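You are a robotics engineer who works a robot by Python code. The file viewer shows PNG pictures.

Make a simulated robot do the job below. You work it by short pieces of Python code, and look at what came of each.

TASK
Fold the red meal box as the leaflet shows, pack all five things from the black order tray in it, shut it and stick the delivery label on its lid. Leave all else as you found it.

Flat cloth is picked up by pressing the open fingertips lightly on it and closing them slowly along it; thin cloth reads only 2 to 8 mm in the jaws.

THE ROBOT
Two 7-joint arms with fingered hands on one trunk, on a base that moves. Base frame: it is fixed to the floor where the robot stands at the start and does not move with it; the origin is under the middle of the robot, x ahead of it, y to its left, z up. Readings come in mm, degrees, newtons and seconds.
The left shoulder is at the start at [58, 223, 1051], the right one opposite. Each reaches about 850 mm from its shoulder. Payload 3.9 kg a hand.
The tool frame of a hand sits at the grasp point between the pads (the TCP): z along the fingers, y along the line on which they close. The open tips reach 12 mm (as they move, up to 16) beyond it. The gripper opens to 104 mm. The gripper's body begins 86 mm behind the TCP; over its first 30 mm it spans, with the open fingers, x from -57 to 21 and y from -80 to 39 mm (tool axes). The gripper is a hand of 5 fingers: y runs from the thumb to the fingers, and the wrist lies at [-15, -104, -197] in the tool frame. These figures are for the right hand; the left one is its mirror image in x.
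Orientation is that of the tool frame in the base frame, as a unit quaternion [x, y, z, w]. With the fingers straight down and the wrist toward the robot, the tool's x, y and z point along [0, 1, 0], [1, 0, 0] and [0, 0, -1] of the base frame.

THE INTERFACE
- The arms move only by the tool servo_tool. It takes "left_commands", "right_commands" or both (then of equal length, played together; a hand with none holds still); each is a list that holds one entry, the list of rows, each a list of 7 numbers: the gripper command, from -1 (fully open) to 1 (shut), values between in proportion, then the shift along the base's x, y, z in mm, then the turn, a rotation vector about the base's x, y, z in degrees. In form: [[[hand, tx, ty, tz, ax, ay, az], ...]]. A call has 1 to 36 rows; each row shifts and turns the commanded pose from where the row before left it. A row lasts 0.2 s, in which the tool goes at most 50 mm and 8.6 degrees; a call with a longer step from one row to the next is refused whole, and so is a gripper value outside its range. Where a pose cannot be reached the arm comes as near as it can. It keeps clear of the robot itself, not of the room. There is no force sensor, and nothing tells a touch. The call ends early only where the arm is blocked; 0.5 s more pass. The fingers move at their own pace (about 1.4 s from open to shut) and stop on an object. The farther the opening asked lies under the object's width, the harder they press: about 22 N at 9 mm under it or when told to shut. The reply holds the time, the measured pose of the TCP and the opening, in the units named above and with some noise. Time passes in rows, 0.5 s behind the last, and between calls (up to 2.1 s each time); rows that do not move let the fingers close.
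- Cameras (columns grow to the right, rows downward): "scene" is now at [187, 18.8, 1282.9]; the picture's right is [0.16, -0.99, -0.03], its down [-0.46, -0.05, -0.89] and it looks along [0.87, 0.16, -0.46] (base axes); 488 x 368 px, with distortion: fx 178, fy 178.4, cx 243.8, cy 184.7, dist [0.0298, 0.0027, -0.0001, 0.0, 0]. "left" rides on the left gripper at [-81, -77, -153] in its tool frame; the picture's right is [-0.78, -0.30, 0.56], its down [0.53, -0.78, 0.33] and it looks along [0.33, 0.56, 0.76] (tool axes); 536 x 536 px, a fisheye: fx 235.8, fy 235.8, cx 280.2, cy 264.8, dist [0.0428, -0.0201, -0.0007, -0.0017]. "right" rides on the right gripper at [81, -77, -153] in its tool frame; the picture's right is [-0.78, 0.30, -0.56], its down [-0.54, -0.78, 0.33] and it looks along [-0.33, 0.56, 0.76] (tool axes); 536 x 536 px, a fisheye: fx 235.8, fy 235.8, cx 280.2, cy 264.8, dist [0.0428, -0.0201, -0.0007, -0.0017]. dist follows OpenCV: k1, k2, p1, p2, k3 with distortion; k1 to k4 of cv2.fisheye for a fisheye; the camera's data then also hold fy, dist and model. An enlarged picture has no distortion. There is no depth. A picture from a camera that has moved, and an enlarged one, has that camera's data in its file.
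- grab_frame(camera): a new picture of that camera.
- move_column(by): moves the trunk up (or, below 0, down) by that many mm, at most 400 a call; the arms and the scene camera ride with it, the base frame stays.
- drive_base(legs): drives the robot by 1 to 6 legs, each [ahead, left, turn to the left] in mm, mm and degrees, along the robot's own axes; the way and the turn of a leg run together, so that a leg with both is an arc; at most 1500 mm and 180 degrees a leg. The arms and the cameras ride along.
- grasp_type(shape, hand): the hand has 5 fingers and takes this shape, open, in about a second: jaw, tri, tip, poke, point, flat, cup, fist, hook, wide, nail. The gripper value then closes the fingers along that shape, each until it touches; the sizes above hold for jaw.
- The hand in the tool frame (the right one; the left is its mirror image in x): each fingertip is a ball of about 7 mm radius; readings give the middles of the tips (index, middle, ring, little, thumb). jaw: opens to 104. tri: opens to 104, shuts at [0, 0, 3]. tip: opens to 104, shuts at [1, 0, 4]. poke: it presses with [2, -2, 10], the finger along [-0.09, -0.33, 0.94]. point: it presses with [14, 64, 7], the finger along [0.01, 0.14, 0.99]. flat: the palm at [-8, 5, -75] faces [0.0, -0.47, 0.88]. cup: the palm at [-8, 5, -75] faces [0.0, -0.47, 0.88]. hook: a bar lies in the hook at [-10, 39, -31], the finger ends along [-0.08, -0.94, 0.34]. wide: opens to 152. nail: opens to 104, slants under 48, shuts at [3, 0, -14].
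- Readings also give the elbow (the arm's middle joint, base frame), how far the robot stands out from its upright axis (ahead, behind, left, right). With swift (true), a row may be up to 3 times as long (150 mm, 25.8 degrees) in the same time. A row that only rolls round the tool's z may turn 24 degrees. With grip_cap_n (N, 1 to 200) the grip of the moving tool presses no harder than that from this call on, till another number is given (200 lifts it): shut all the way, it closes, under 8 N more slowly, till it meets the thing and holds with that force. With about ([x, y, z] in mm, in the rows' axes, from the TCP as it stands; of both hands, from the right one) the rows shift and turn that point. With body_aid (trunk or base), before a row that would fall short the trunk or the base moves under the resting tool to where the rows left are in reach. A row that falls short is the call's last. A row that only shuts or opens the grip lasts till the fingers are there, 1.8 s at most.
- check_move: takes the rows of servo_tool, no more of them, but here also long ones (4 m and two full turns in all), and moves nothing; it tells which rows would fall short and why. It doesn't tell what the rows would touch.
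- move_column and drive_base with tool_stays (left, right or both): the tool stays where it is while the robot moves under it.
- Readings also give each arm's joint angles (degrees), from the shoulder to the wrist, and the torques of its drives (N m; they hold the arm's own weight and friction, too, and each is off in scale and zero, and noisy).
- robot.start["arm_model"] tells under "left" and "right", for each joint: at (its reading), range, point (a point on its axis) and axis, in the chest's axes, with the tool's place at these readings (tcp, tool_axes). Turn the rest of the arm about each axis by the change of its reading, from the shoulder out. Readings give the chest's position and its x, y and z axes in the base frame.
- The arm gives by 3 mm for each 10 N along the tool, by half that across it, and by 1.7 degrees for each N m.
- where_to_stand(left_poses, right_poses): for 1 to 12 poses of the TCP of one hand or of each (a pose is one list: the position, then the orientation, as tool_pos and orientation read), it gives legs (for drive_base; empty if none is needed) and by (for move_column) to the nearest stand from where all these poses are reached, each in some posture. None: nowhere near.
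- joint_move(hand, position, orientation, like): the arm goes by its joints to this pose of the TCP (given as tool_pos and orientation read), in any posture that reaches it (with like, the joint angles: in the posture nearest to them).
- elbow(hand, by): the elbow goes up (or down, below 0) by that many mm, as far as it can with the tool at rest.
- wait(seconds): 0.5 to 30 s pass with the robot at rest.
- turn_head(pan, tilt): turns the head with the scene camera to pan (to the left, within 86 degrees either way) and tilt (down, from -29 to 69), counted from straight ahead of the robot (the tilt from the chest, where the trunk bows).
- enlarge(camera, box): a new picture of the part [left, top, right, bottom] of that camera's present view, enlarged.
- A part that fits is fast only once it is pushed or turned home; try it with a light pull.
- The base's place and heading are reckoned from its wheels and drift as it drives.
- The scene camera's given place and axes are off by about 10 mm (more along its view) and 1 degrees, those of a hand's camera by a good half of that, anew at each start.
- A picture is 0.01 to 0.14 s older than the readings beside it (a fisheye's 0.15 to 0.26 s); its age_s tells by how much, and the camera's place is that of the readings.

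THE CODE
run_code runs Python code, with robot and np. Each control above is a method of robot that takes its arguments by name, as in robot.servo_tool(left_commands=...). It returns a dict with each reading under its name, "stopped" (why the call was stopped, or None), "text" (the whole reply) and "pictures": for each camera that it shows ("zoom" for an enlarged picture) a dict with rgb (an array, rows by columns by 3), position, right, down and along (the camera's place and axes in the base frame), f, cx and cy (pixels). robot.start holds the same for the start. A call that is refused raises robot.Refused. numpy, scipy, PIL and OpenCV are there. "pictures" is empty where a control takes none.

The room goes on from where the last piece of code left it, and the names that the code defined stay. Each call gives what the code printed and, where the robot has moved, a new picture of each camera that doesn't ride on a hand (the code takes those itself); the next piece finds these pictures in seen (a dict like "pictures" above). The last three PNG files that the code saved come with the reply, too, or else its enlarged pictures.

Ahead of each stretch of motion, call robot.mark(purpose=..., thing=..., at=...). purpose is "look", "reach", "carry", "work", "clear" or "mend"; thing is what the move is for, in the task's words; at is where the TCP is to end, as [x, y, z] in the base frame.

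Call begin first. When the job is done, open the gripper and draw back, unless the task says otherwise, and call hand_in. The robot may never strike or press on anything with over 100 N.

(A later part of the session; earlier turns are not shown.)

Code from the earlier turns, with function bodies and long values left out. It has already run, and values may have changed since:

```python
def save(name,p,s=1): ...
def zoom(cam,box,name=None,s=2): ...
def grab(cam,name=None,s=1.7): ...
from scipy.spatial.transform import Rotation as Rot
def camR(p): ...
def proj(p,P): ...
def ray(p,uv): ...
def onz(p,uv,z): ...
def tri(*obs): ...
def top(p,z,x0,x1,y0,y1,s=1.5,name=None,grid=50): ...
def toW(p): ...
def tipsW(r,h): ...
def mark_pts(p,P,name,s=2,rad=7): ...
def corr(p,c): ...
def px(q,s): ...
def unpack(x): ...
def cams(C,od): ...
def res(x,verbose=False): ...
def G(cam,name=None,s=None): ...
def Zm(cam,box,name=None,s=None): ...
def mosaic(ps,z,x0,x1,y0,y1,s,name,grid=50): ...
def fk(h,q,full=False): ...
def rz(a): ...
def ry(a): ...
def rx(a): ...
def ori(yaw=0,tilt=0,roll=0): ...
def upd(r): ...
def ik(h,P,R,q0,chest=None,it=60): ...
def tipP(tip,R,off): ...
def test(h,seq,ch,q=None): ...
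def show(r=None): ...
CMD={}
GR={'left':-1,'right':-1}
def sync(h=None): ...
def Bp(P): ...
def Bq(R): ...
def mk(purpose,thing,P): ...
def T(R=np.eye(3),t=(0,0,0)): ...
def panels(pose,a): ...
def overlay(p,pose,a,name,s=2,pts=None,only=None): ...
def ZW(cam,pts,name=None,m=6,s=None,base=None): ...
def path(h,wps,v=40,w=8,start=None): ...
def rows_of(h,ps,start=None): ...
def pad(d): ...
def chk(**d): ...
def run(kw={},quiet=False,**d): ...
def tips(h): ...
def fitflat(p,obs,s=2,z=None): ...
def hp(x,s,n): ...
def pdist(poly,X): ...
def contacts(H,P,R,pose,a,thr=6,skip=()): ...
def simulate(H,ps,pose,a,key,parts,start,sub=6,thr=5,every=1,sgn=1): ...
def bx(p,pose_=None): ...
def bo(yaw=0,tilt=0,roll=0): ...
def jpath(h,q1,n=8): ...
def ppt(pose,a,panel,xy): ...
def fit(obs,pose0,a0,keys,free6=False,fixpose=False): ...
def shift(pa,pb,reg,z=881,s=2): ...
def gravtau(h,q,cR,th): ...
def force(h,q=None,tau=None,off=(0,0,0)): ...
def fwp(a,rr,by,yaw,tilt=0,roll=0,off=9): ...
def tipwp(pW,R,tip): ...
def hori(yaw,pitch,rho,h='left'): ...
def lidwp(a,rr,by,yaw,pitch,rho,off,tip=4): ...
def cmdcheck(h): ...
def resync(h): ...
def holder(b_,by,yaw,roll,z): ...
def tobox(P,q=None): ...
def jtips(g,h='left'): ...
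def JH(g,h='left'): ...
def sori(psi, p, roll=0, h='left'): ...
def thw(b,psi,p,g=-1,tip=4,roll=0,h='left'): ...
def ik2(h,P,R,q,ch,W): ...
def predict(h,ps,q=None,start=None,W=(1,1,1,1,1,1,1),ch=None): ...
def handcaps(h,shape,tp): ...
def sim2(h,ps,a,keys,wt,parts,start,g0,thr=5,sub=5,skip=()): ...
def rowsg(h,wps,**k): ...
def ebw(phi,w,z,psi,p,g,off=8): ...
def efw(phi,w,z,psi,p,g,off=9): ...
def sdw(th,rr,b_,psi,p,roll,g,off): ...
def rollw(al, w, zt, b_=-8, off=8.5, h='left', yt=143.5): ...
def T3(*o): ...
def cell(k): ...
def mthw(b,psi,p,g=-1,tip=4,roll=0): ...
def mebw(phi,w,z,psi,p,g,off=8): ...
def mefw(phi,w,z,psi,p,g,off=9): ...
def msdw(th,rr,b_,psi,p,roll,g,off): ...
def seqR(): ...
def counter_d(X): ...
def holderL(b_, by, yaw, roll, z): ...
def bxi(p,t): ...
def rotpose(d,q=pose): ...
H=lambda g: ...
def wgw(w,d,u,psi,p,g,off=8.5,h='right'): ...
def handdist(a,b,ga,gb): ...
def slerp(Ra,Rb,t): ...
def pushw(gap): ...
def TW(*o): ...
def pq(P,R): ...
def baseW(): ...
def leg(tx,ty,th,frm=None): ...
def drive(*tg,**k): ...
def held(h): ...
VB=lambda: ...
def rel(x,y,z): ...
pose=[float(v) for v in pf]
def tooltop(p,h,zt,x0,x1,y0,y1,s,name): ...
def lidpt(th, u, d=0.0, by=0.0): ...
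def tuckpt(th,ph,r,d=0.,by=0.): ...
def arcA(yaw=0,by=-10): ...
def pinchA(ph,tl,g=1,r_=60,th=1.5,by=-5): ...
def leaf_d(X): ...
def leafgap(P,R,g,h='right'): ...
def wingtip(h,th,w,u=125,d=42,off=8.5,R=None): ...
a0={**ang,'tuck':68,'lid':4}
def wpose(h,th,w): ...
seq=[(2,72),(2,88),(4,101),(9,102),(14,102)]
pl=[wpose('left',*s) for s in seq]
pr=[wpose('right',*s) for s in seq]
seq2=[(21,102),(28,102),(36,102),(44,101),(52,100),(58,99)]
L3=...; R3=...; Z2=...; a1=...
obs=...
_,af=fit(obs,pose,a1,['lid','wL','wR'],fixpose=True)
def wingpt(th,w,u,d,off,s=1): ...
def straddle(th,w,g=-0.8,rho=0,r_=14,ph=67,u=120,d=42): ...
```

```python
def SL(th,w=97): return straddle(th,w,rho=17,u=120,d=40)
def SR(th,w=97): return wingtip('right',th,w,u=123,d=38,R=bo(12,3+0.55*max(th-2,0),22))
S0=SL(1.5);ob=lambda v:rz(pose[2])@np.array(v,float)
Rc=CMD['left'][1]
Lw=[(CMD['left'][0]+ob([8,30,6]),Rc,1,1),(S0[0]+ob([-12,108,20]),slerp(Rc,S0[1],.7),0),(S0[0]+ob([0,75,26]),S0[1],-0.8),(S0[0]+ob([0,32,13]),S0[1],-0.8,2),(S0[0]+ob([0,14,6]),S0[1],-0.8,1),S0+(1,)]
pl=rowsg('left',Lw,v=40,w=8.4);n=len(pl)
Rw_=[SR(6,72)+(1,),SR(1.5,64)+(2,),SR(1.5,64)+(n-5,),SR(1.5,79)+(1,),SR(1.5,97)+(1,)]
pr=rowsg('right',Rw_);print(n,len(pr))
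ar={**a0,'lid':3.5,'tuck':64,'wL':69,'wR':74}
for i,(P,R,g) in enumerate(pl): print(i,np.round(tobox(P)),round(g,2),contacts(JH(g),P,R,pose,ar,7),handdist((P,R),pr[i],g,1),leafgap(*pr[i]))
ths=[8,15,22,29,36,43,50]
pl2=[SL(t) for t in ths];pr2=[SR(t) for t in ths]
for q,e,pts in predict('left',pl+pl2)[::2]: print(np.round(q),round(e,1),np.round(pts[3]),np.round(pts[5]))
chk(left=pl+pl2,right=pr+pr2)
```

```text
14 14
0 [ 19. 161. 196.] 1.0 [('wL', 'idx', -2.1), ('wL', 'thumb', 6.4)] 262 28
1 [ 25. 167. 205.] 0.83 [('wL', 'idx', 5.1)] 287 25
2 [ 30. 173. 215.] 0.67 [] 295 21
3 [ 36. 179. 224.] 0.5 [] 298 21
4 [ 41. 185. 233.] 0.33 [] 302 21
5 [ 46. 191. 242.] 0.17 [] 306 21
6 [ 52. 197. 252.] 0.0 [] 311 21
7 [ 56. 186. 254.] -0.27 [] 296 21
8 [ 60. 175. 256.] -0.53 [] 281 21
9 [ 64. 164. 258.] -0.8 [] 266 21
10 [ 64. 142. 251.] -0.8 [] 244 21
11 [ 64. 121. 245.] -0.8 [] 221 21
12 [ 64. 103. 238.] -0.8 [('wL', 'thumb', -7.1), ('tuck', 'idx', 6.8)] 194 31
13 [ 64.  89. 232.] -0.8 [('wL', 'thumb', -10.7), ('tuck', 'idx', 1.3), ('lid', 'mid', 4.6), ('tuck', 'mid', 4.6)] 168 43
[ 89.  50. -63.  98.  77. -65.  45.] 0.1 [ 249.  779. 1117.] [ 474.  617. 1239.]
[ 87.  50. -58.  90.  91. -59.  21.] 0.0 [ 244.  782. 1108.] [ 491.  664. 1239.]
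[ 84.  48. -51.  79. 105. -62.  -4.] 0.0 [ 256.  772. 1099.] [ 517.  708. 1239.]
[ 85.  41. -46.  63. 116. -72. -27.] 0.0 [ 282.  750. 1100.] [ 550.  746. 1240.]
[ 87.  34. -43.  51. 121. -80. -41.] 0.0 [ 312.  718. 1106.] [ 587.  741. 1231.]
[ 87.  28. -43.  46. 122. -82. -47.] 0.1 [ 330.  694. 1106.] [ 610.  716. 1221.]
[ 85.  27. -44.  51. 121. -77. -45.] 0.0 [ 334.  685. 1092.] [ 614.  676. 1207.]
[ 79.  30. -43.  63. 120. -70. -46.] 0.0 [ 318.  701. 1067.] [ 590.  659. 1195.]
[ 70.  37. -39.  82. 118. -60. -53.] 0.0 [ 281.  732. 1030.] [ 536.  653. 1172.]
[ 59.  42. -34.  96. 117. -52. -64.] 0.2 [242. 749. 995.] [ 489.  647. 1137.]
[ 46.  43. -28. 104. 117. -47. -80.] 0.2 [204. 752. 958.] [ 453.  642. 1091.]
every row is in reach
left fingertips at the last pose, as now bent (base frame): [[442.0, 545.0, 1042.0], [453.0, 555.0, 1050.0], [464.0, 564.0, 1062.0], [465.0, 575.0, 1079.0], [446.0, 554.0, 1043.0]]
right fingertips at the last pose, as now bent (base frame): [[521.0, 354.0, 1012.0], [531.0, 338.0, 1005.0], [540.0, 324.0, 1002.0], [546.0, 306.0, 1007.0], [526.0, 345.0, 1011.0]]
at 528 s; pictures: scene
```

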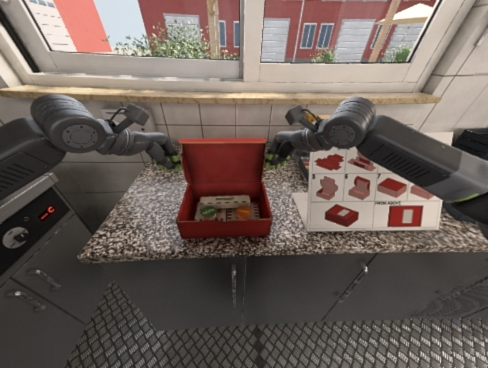

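```python
mk('mend','lid wings',S0[0])
r=run(left=pl,right=pr,quiet=True)
mk('work','lid',pl2[-1][0])
r=run(left=pl2[:2],right=pr2[:2]);print(force('left'),force('right'))
a1={**a0,'lid':17,'wL':96,'wR':96,'tuck':67}
Z2=ZW('scene',VB(),m=8);overlay(Z2,pose,a1,'a.png')
L3=G('left');overlay(L3,pose,a1,'b.png',1.8);R3=G('right');overlay(R3,pose,a1,'c.png',1.8)
```

```text
left t=532.0 P=[ 621.1  456.2 1108.4] open=95.6 jaw q=[74, 34, -40, 75, 118, -65, -48] elb=[ 299.  721. 1045.] dP=[-0.1  1.   2.5] dR=[-0.3 -0.1  0.3]
right t=532.0 P=[ 635.3  230.7 1072.8] open=0.2 jaw q=[96, 49, -73, 101, 74, -60, 54] elb=[ 372. -130. 1140.] dP=[ 1.2 -1.1  0.3] dR=[-0.   0.1  0. ]
(array([ 1.9, -1.8, -3.4]), array([ 0.1, -0.1, -0. , -0.4,  0.4, -0.2,  0.1])) (array([ 1.9,  0.1, -2.8]), array([ 0.3, -0. , -0.4, -0.3,  0.6,  0.1, -0.1]))
at 532 s; pictures: scene, a.png, b.png, c.png
```

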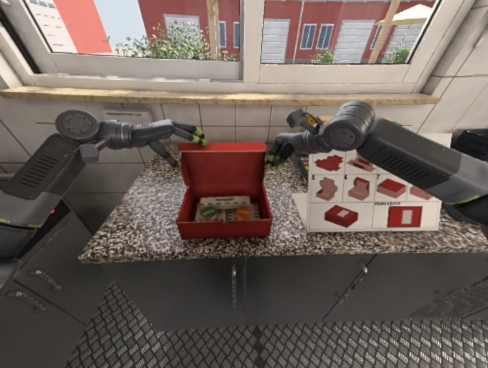

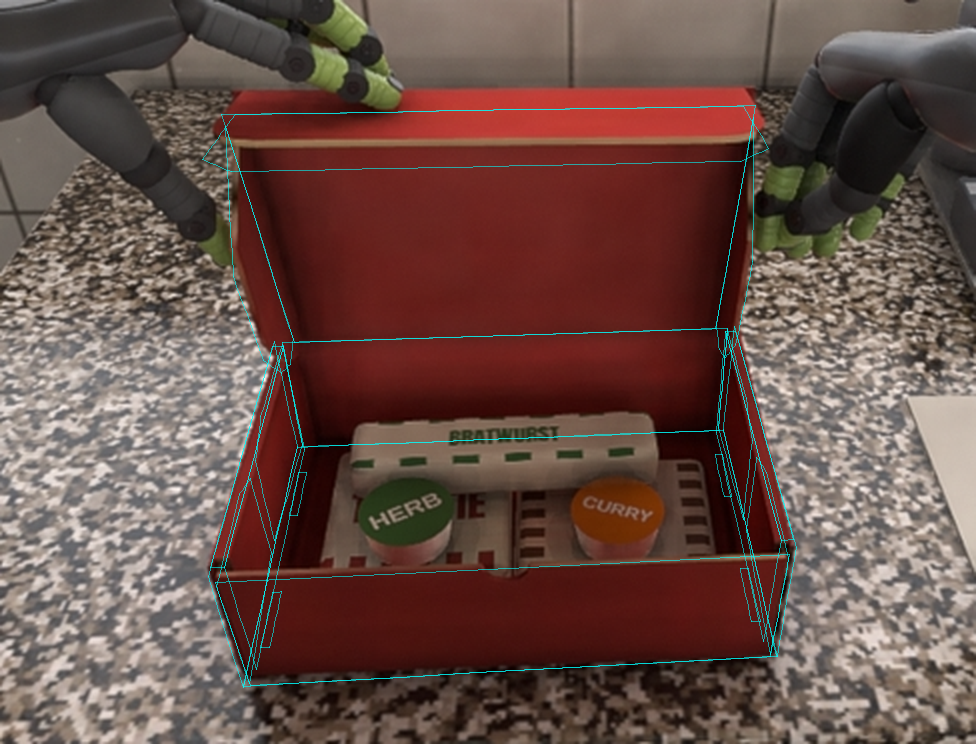

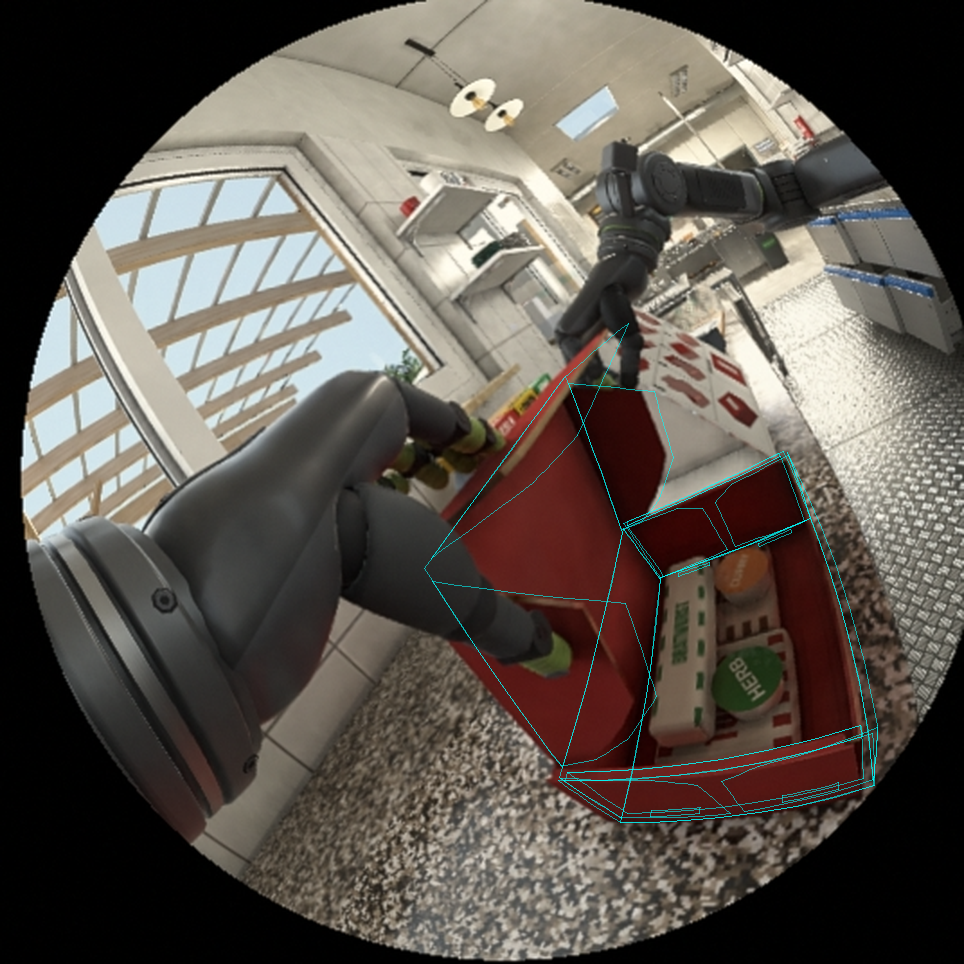

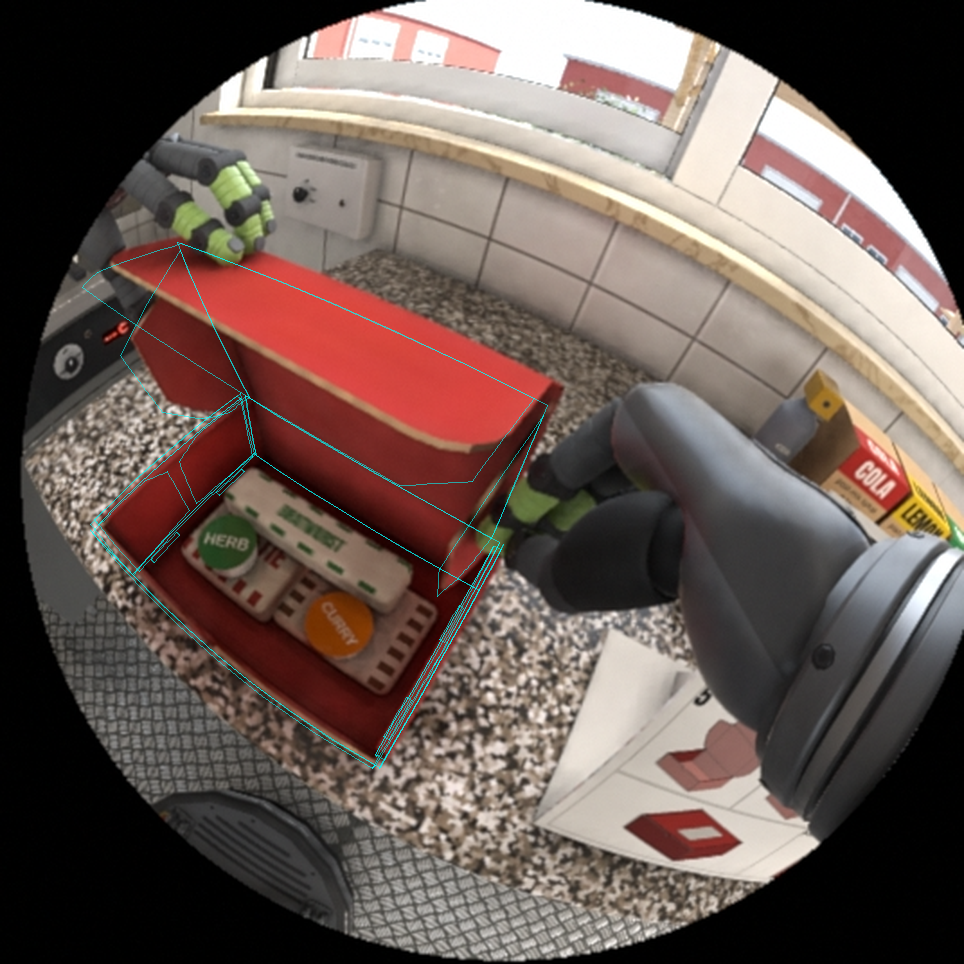

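```python
def SL2(th,w=97):
    P,R,g=SL(th,w);return (P+ob(lidpt(th,-2.0)-lidpt(th,0)),R,g)
ths=[22,29,36]
r=run(left=[SL2(t) for t in ths],right=[SR(t-2.5) for t in ths]);print(force('left'),force('right'))
a1={**a0,'lid':35,'wL':96,'wR':96,'tuck':67}
Z2=ZW('scene',VB(),m=8);overlay(Z2,pose,a1,'a.png')
L3=G('left');overlay(L3,pose,a1,'b.png',1.8);R3=G('right');overlay(R3,pose,a1,'c.png',1.8)
```

```text
left t=533.1 P=[ 573.7  450.1 1075.7] open=94.5 jaw q=[58, 42, -33, 96, 116, -52, -64] elb=[241. 746. 994.] dP=[-2.   0.5  2.6] dR=[-0.3 -0.   0.5]
right t=533.1 P=[ 602.2  229.4 1043.9] open=0.2 jaw q=[89, 56, -74, 118, 53, -55, 72] elb=[ 346. -162. 1113.] dP=[-0.7  1.2  0.2] dR=[ 0.2  0.2 -0.1]
(array([ 3.8, -1.3, -5. ]), array([ 0.5,  0.1, -0.5, -0.4,  0.4, -0.3,  0.1])) (array([ 3.2,  0.3, -3.5]), array([ 0.2,  0.1, -0.2, -0.2,  0.5,  0.4, -0. ]))
at 534 s; pictures: scene, a.png, b.png, c.png
```

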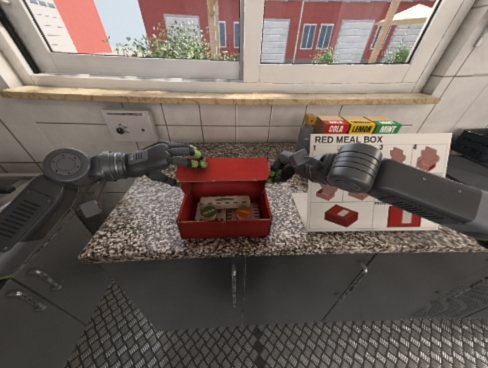

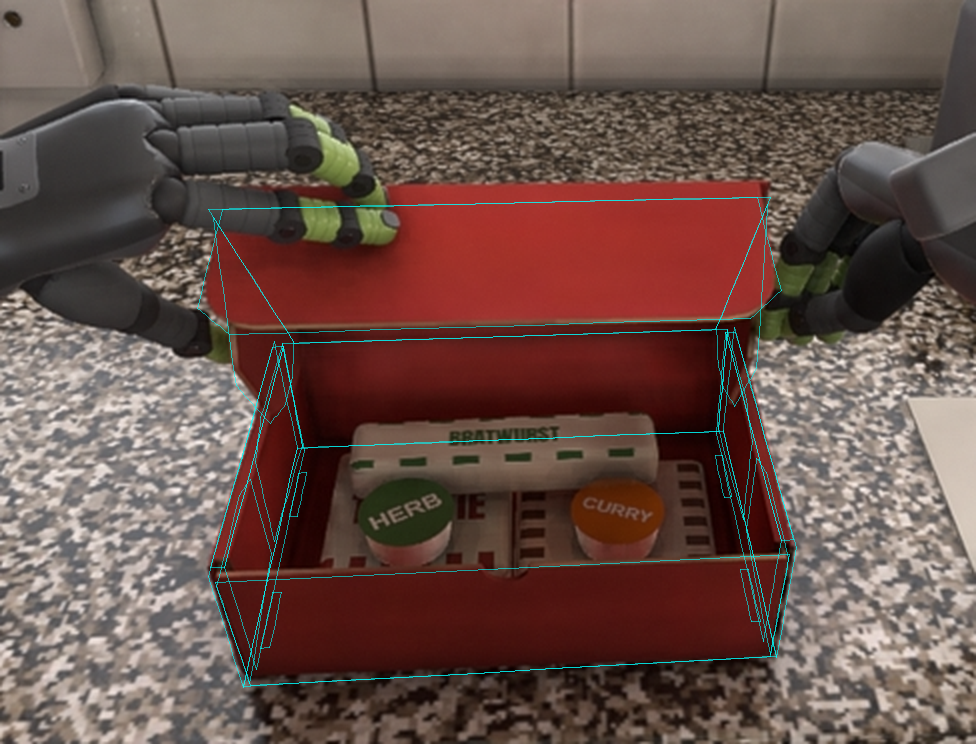

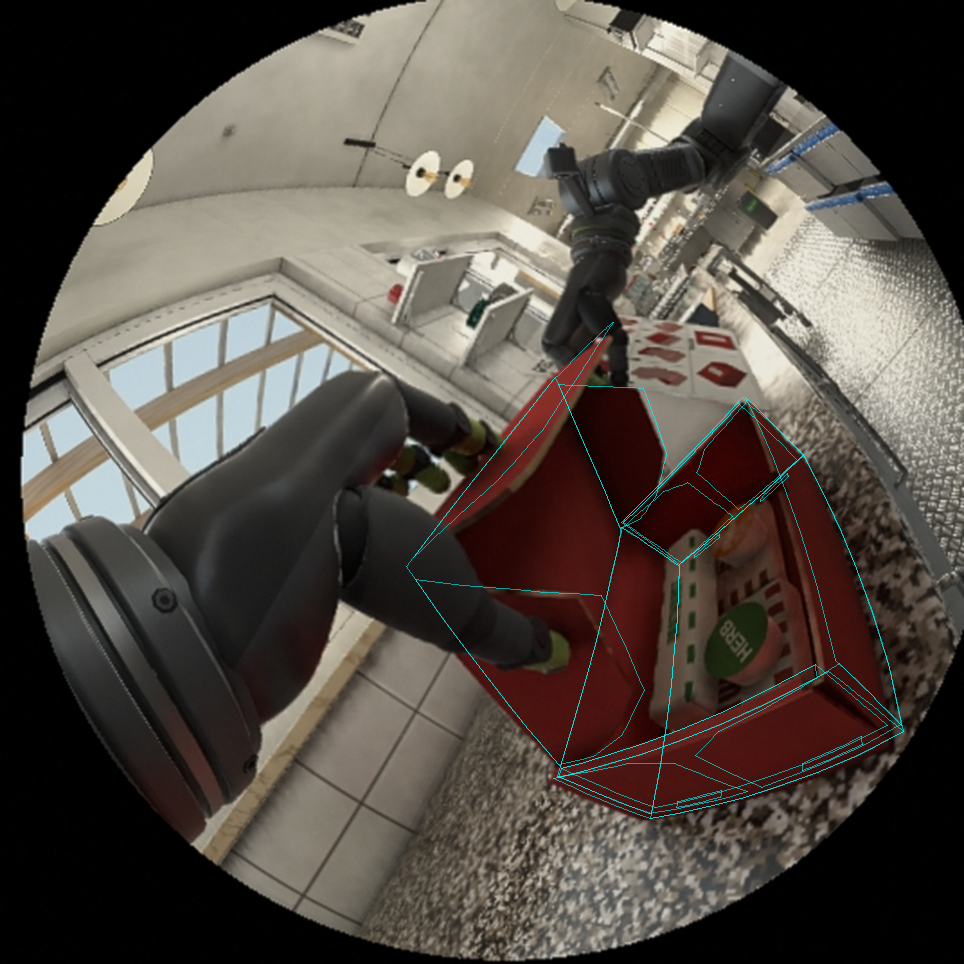

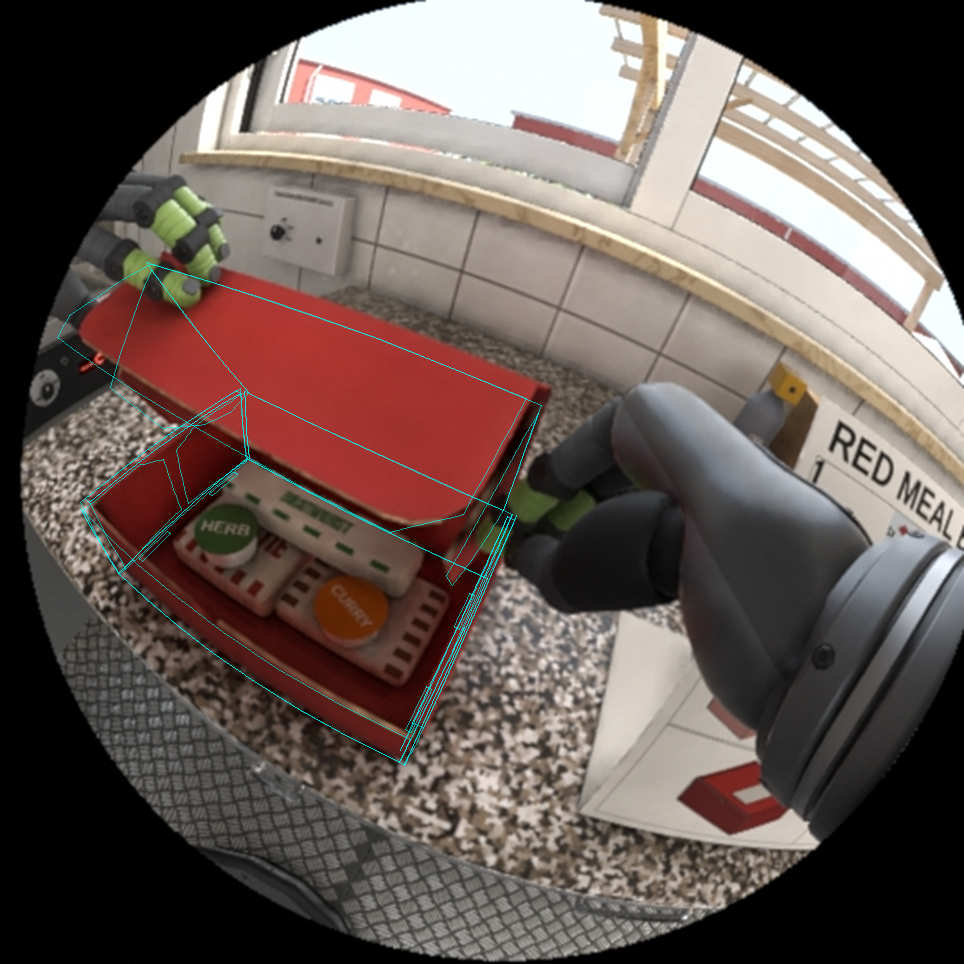

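```python
ths=[43,50,57]
pl=[SL2(t,95) for t in ths];pr=[SR(t-4,95) for t in ths]
for t,A,B in zip(ths,pl,pr):
    a={**a0,'lid':t-2,'wL':94,'wR':94,'tuck':72};print([c for c in contacts(JH(A[2]),A[0],A[1],pose,a,25) if c[0] not in('lid','tuck','wL')],[c for c in contacts(H(1),B[0],B[1],pose,a,18) if c[0] not in('wR',)])
for q,e,pts in predict('left',pl): print(np.round(q),round(e,1),np.round(pts[3]),np.round(pts[5]))
if chk(left=pl,right=pr):
    r=run(left=pl,right=pr);print(force('left'),force('right'))
    a1={**a0,'lid':54,'wL':94,'wR':94,'tuck':74}
    Z2=ZW('scene',VB(),m=8);overlay(Z2,pose,a1,'a.png')
    L3=G('left');overlay(L3,pose,a1,'b.png',1.8);R3=G('right');overlay(R3,pose,a1,'c.png',1.8)
```

```text
[] [('lid', 'idx', 10.2)]
[] [('lid', 'idx', 10.2)]
[('spL', 'thumb', 18.2), ('IL', 'thumb', 18.2), ('SL', 'thumb', 18.8), ('eFL', 'thumb', 24.8)] [('lid', 'idx', 10.3)]
[ 52.  43. -30. 100. 116. -50. -72.] 0.2 [223. 750. 974.] [ 471.  646. 1114.]
[ 46.  43. -27. 104. 117. -48. -81.] 0.2 [204. 750. 956.] [ 454.  644. 1090.]
[ 40.  42. -24. 106. 117. -47. -91.] 0.0 [186. 745. 936.] [ 440.  642. 1064.]
every row is in reach
left fingertips at the last pose, as now bent (base frame): [[435.0, 506.0, 1054.0], [444.0, 515.0, 1065.0], [452.0, 526.0, 1076.0], [448.0, 538.0, 1092.0], [443.0, 592.0, 994.0]]
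right fingertips at the last pose, as now bent (base frame): [[519.0, 352.0, 1005.0], [529.0, 336.0, 998.0], [538.0, 321.0, 995.0], [544.0, 304.0, 1001.0], [525.0, 343.0, 1005.0]]
left t=535.5 P=[ 542.8  448.6 1027.6] open=90.4 jaw q=[39, 43, -24, 107, 118, -46, -91] elb=[184. 746. 933.] dP=[-0.8  1.6 -0.2] dR=[-0.3  0.2  0.1]
right t=535.5 P=[ 581.2  226.1 1003.2] open=0.2 jaw q=[77, 60, -75, 129, 24, -53, 90] elb=[ 321. -178. 1081.] dP=[-0.4  1.3 -1.1] dR=[ 0.  -0.1  0.1]
(array([ 1.3,  0.1, -3.6]), array([ 0.6,  0.5, -0.7, -0. ,  0.1,  0. ,  0. ])) (array([ 2.6, -0.6, -3.3]), array([ 0.3,  0.2, -0.4, -0.1,  0.1,  0.6, -0. ]))
at 535 s; pictures: scene, a.png, b.png, c.png
```

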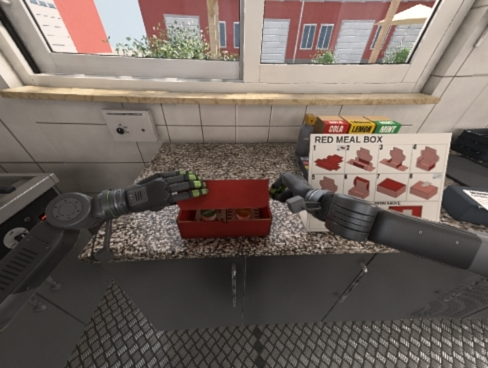

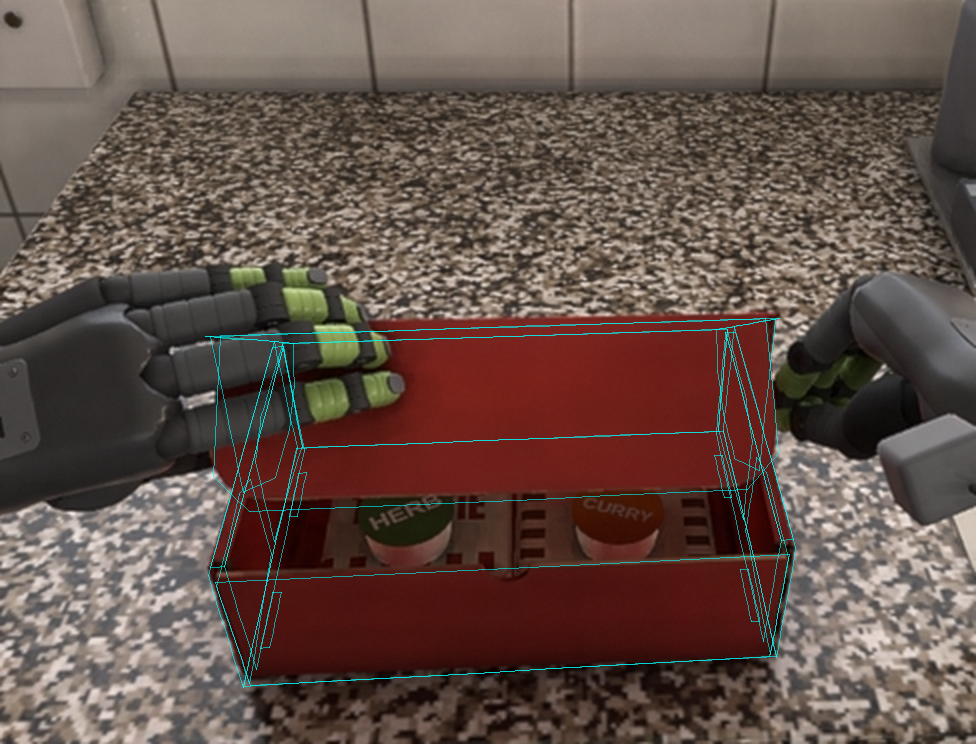

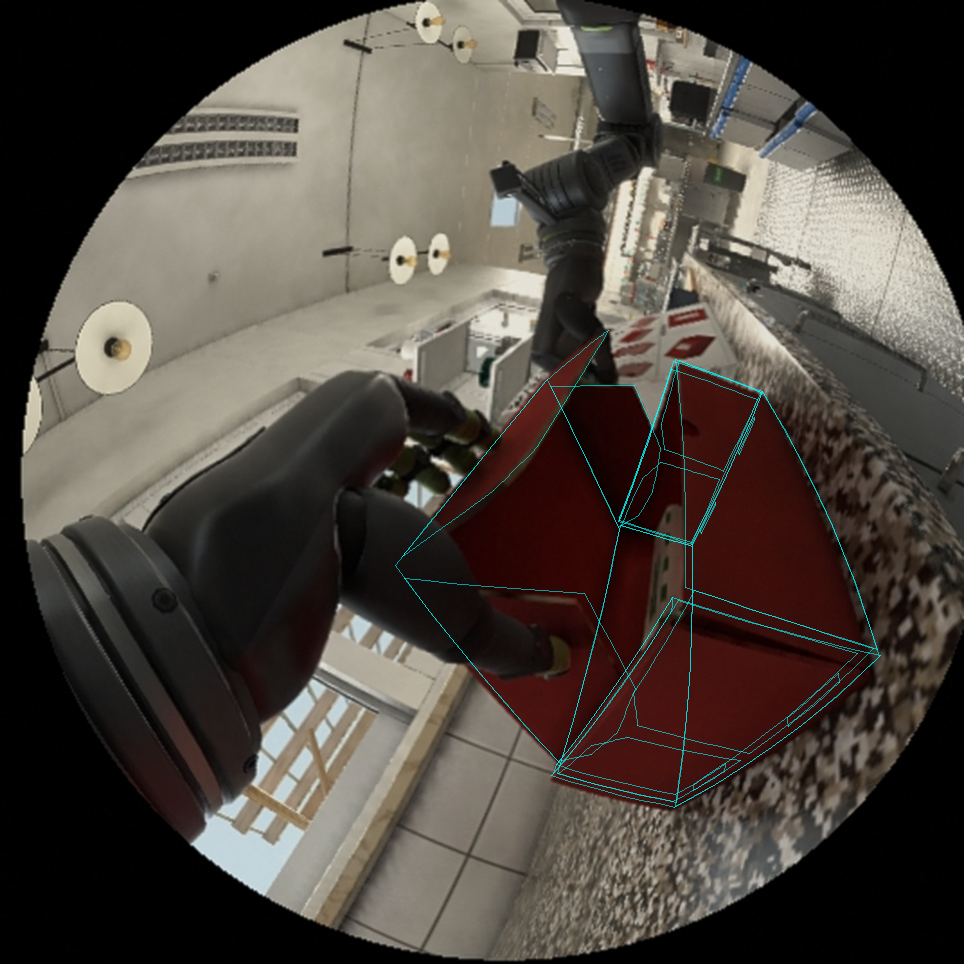

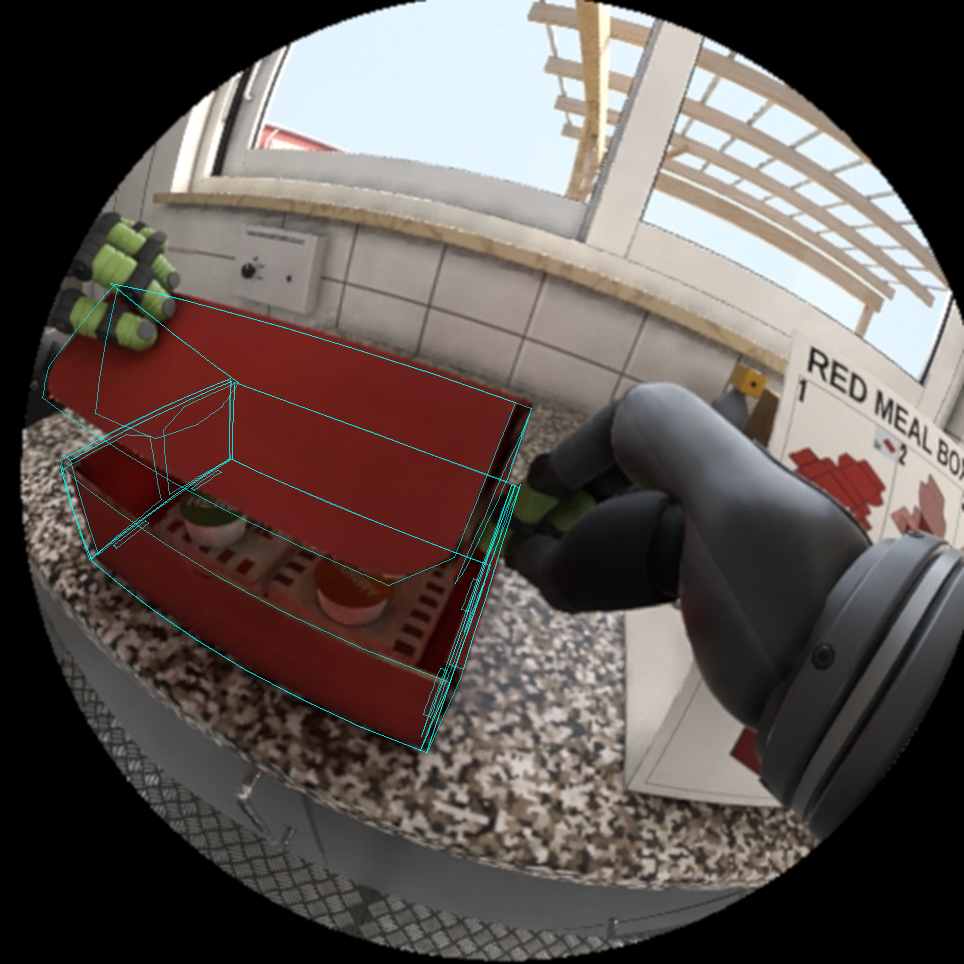

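```python
def sq(th,ph,uf=118,r_=44,by=-15,gap=0.):
    T_=tuckpt(th,ph,r_,-10-gap,by);I_=lidpt(th,uf,-10-gap,by);c=I_-T_;L=np.hypot(c[0],c[2])
    g=float(np.clip(1-2*(L-15)/104,-1,1));jt=jtips(g,'right');v=jt[1]-jt[4]
    tl=np.degrees(np.arctan2(c[2],c[0]))+np.degrees(np.arctan2(v[2],v[1]));R=bo(0,tl)
    return (tipP(bx(T_),R,jt[4]),R,g)
a1={**a0,'lid':54,'wL':92,'wR':92,'tuck':73}
Q0=sq(52,73,gap=1.5);print(np.round(tobox(Q0[0])),Q0[2],np.round(tobox(Q0[0]+jtips(Q0[2],'right')@Q0[1].T)))
Rr=CMD['right'][1]
Rw_=[(CMD['right'][0]+ob([0,-18,14]),Rr,1,1),(bx([-48,-150,190]),slerp(Rr,Q0[1],.5),0),(bx([-45,-90,212]),slerp(Rr,Q0[1],.9),-0.7),(Q0[0]+ob([0,-12,32]),Q0[1],-0.75),(Q0[0]+ob([0,0,9]),Q0[1],Q0[2]-.1,1),Q0+(1,)]
pr=rowsg('right',Rw_,v=42,w=8.4);fine=rowsg('right',Rw_,v=8,w=2)
Lh=(CMD['left'][0]+ob([0,4,0]),CMD['left'][1],GR['left'])
print(len(pr),[(i,c) for i,(P,R,g) in enumerate(fine) for c in contacts(H(g),P,R,pose,a1,5)],len(fine));print(min(handdist(Lh,b,Lh[2],b[2]) for b in fine),min(leafgap(*b) for b in fine))
for q,e,pts in predict('right',pr)[::2]: print(np.round(q),round(e,1),np.round(pts[3]),np.round(pts[5]))
ok=chk(left=[Lh],right=pr)
```

```text
[-42. -15. 167.] -0.4450680751037681 [[  2.  -9. 161.]
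 [  3. -26. 161.]
 [  4. -43. 164.]
 [  4. -58. 182.]
 [-87. -15. 167.]]
10 [(0, ('wR', 'idx', 4.4)), (37, ('tuck', 'thumb', 2.5)), (37, ('lid', 'idx', 3.2)), (37, ('lid', 'mid', 3.2))] 38
52 47
[ 79.  63. -74. 129.  28. -51.  87.] 0.1 [ 310. -190. 1089.] [ 422.   91. 1119.]
[ 94.  56. -74. 124.  52. -68.  75.] 0.0 [ 343. -164. 1130.] [ 433.  117. 1199.]
[104.  42. -75. 112.  67. -85.  70.] 0.0 [ 389. -100. 1175.] [ 454.  181. 1267.]
[108.  26. -78.  98.  71. -94.  70.] 0.2 [ 420.  -17. 1203.] [ 472.  269. 1290.]
[106.  18. -81.  94.  70. -94.  74.] 0.1 [ 430.   25. 1196.] [ 474.  317. 1263.]
every row is in reach
left fingertips at the last pose, as now bent (base frame): [[433.0, 508.0, 1056.0], [443.0, 518.0, 1066.0], [450.0, 530.0, 1076.0], [447.0, 542.0, 1092.0], [441.0, 597.0, 994.0]]
right fingertips at the last pose, as now bent (base frame): [[477.0, 464.0, 1048.0], [485.0, 445.0, 1048.0], [492.0, 430.0, 1051.0], [500.0, 418.0, 1063.0], [482.0, 455.0, 1051.0]]
at 535 s; pictures: scene
```

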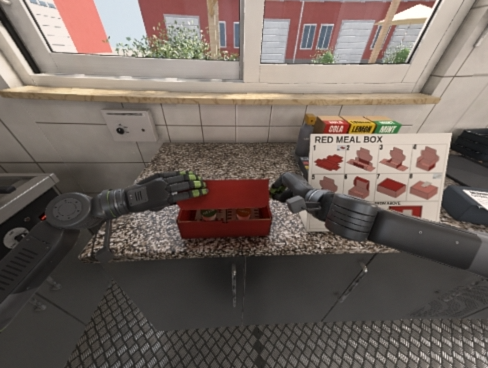

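```python
mk('reach','tuck flap',Q0[0])
r=run(left=[Lh],right=pr);print(force('left'),force('right'),np.round(tobox(tips('right')),1)[[0,1,4]])
L3=ZW('left',[bx([-100,0,80]),bx([-100,0,200]),bx([20,0,200]),bx([-90,130,80]),bx([-90,130,170])],m=8);overlay(L3,pose,a1,'b.png',1.7,pts=tips('right'))
R3=G('right');overlay(R3,pose,a1,'c.png',1.8)
```

```text
left t=538.7 P=[ 541.9  452.6 1026.8] open=94.1 jaw q=[39, 43, -24, 107, 118, -46, -91] elb=[185. 747. 936.] dP=[-1.2  1.6 -1. ] dR=[-0.5  0.2  0.1]
right t=538.7 P=[ 565.7  342.6 1051.6] open=77.5 jaw q=[105, 19, -80, 95, 69, -94, 74] elb=[ 434.   23. 1189.] dP=[ 1.5 -1.2  0.1] dR=[-0.3  0.1 -0.1]
(array([ 3.3, -0.6, -5. ]), array([ 0.3,  0.2, -0.3, -0.1,  0.3,  0. ,  0. ])) (array([ 2.8, -0.7, -2.1]), array([ 0.5, -0.2, -0.6, -0.4,  0.5,  0.1, -0.1])) [[  3.8 -10.6 160.7]
 [  4.1 -26.5 160.9]
 [-86.4 -16.9 167.1]]
at 539 s; pictures: scene, b.png, c.png
```

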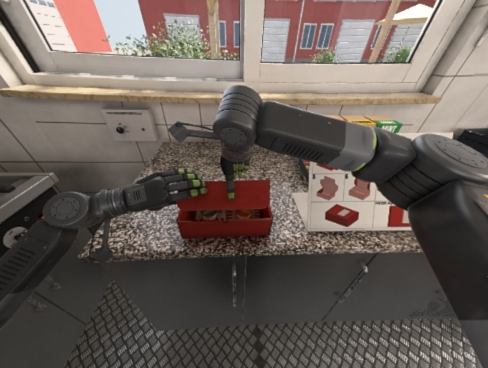

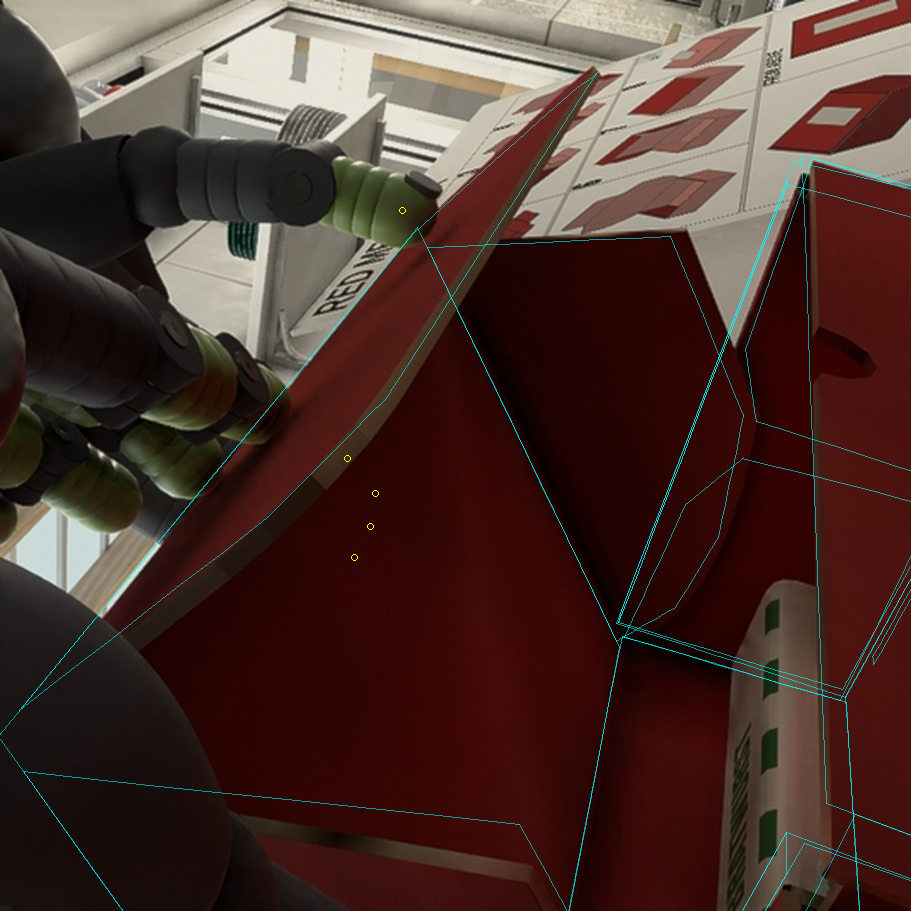

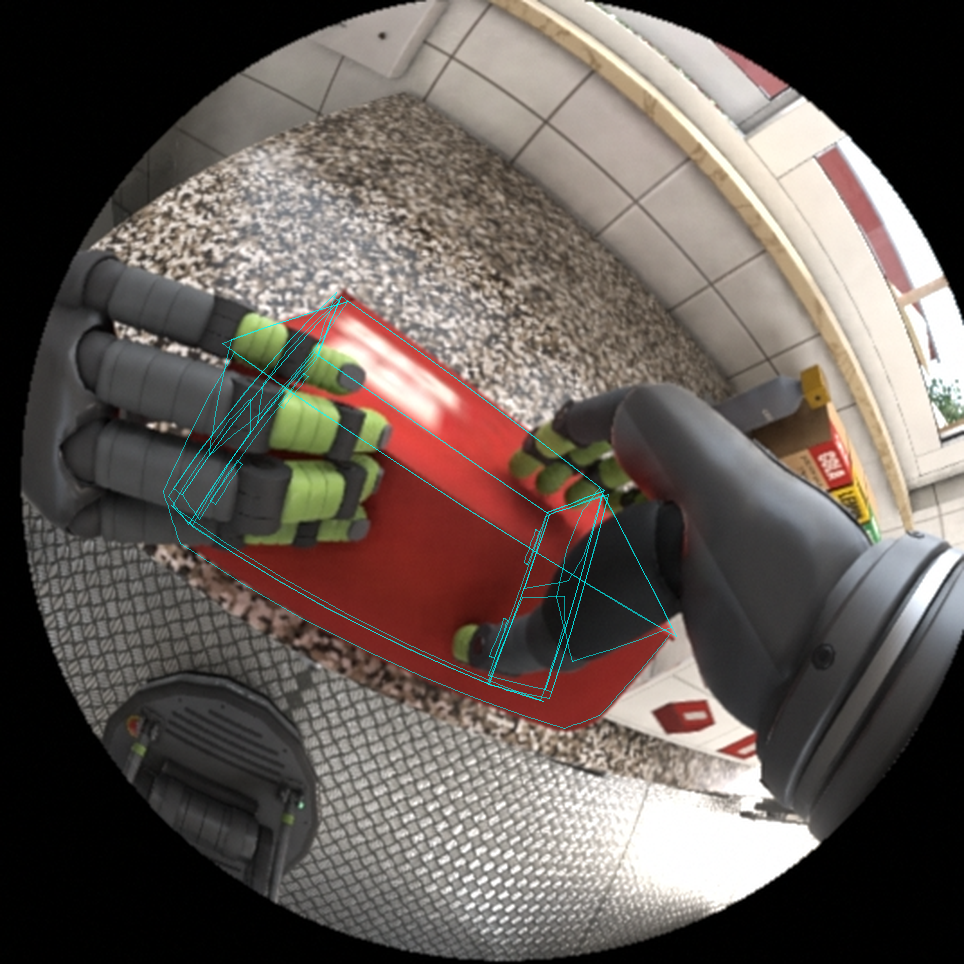

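```python
Rst=rz(pose[2])@ry(7)@ori(-88,0)
Pst=tipP(bx([97.6,-36,66]),Rst,jtips(-1)[0]);print(np.round(tobox(Pst+jtips(-1)@Rst.T),1),contacts(JH(-1),Pst,Rst,pose,a1,8))
Rl=CMD['left'][1]
Lw=[(CMD['left'][0]+ob([-8,16,14]),Rl,-0.9,1),(CMD['left'][0]+ob([0,60,45]),slerp(Rl,Rst,.25),-1),(bx([20,175,205]),slerp(Rl,Rst,.8),-1)]
pl=rowsg('left',Lw,v=40,w=8.4);fine=rowsg('left',Lw,v=8,w=2);a2={**a1,'lid':52,'tuck':68}
print(len(pl),[(i,c) for i,(P,R,g) in enumerate(fine) for c in contacts(JH(g),P,R,pose,a2,4)],min(handdist(b,CMD['right'],b[2],GR['right']) for b in fine))
for q,e,pts in predict('left',pl)[::2]: print(np.round(q),round(e,1),np.round(pts[3]),np.round(pts[5]))
Q1=sq(53,72,gap=0)
if chk(left=pl,right=[Q1]):
    mk('reach','red meal box',Pst)
    r=run(left=pl,right=[Q1]);print(force('right'))
    R3=G('right');overlay(R3,pose,a1,'c.png',1.8)
    Z2=ZW('scene',VB(),m=8);overlay(Z2,pose,a1,'a.png')
```

```text
[[ 97.6 -36.   66. ]
 [114.8 -36.1  63.4]
 [132.  -36.5  64.6]
 [149.8 -33.4  82. ]
 [100.   81.5  66.8]] [('B', 'idx', 0.8), ('lid', 'idx', 0.8), ('B', 'thumb', 1.2), ('lid', 'thumb', 1.2)]
9 [(0, ('tuck', 'idx', -4.2)), (0, ('tuck', 'mid', -0.2)), (1, ('tuck', 'idx', 1.8))] 54
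[ 39.  45. -22. 107. 120. -48. -90.] 0.1 [176. 758. 944.] [ 430.  661. 1078.]
[ 51.  50. -27. 104. 118. -55. -77.] 0.0 [191. 779. 991.] [ 440.  684. 1136.]
[ 65.  49. -34.  95. 115. -68. -66.] 0.0 [ 226.  777. 1033.] [ 471.  693. 1190.]
[ 80.  42. -43.  79. 111. -82. -59.] 0.0 [ 275.  751. 1076.] [ 526.  685. 1234.]
[ 92.  31. -51.  57. 107. -96. -58.] 0.0 [ 321.  705. 1127.] [ 587.  673. 1269.]
every row is in reach
left fingertips at the last pose, as now bent (base frame): [[488.0, 602.0, 1093.0], [503.0, 608.0, 1094.0], [519.0, 615.0, 1099.0], [531.0, 622.0, 1117.0], [456.0, 706.0, 1078.0]]
right fingertips at the last pose, as now bent (base frame): [[517.0, 475.0, 1042.0], [524.0, 459.0, 1042.0], [530.0, 443.0, 1046.0], [535.0, 430.0, 1059.0], [434.0, 439.0, 1047.0]]
left t=541.2 P=[ 600.5  540.4 1090.1] open=98.0 jaw q=[91, 32, -50, 58, 107, -96, -57] elb=[ 327.  706. 1128.] dP=[-1.4  0.5  0.6] dR=[-0.4  0.2 -0. ]
right t=541.2 P=[ 563.7  342.5 1049.2] open=69.8 jaw q=[105, 19, -81, 97, 68, -94, 75] elb=[ 431.   20. 1193.] dP=[ 1.2 -1.1  0.9] dR=[-0.3 -0.  -0.1]
(array([ 1.6, -1.1, -3.2]), array([ 0.4, -0.1, -0.5, -0.3,  0.6,  0.3, -0.1]))
at 541 s; pictures: scene, c.png, a.png
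```

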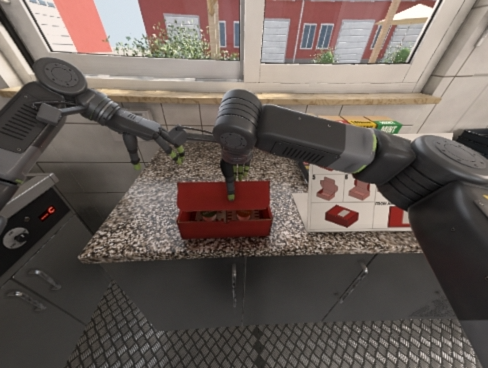

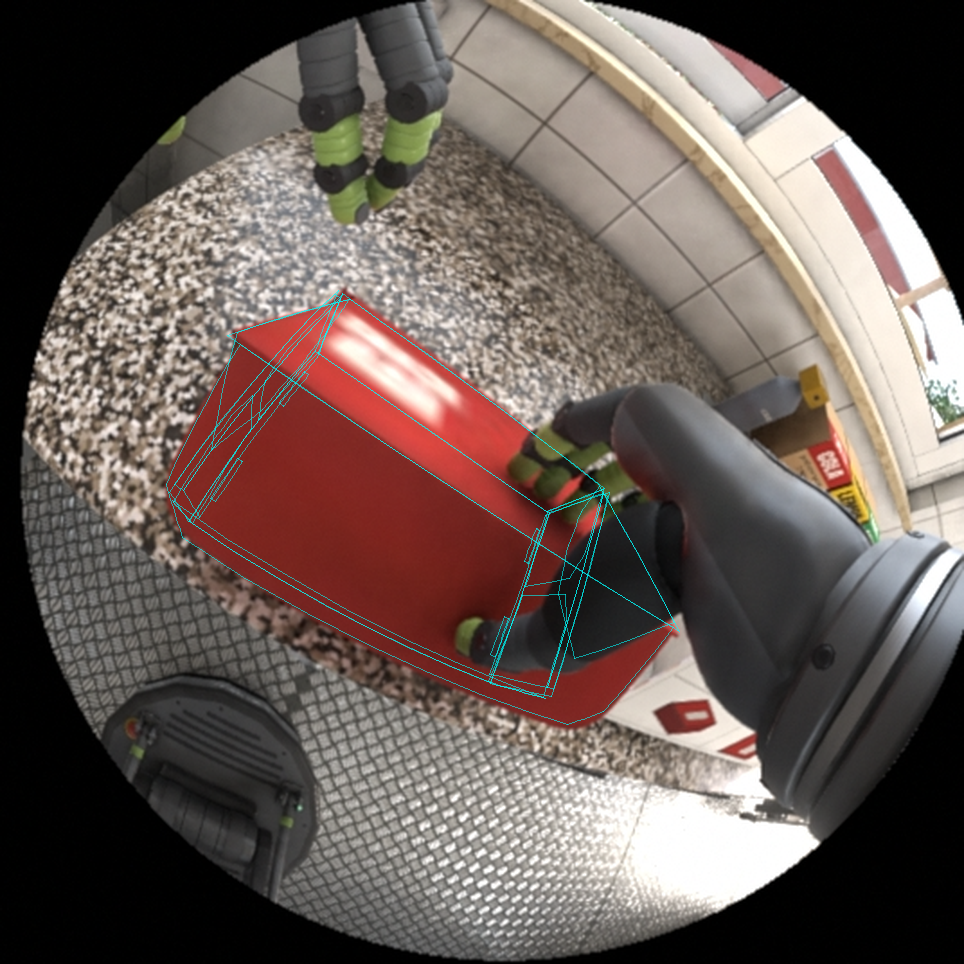

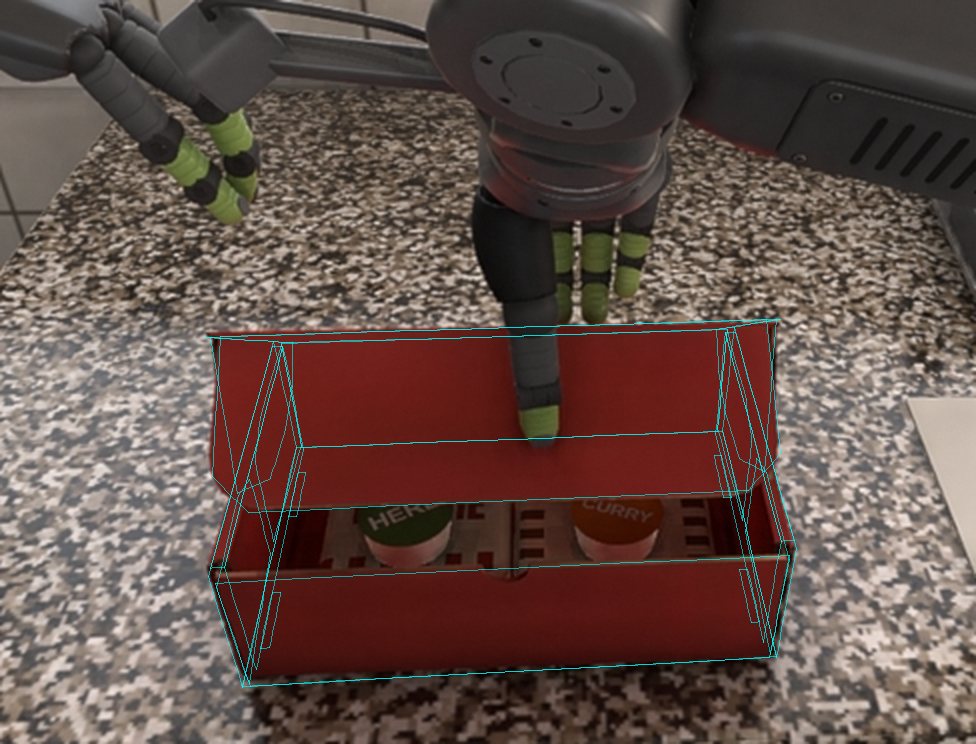

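```python
r=robot.drive_base(legs=[[80,0,0]],tool_stays='right');upd(r)
for h in('left','right'): resync(h)
print(baseW());show();print(np.round(tobox(tips('right')),1)[[0,1,4]],force('right'))
R3=G('right');overlay(R3,pose,a1,'c.png',1.8);L3=G('left');overlay(L3,pose,a1,'b.png',1.8)
Z2=ZW('scene',VB(),m=8);overlay(Z2,pose,a1,'a.png')
```

```text
[132.9 295.4   7.3]
left t=544.1 P=[ 680.   549.3 1090.3] open=98.0 jaw q=[92, 32, -52, 58, 108, -95, -58] elb=[ 398.  719. 1131.] dP=[-0.7  0.3  0.2] dR=[0. 0. 0.]
right t=544.1 P=[ 563.5  340.  1048.7] open=74.8 jaw q=[107, 21, -80, 113, 72, -100, 88] elb=[ 507.   18. 1199.] dP=[ 0.3 -2.5  0.8] dR=[0. 0. 0.]
[[  0.7 -13.1 158.6]
 [  1.4 -29.2 158.4]
 [-87.8 -18.5 164.2]] (array([ 1.5, -1. , -2.6]), array([ 0.8, -0.2, -0.8, -0.2,  0.4,  0.2, -0.1]))
at 544 s; pictures: scene, c.png, b.png, a.png
```

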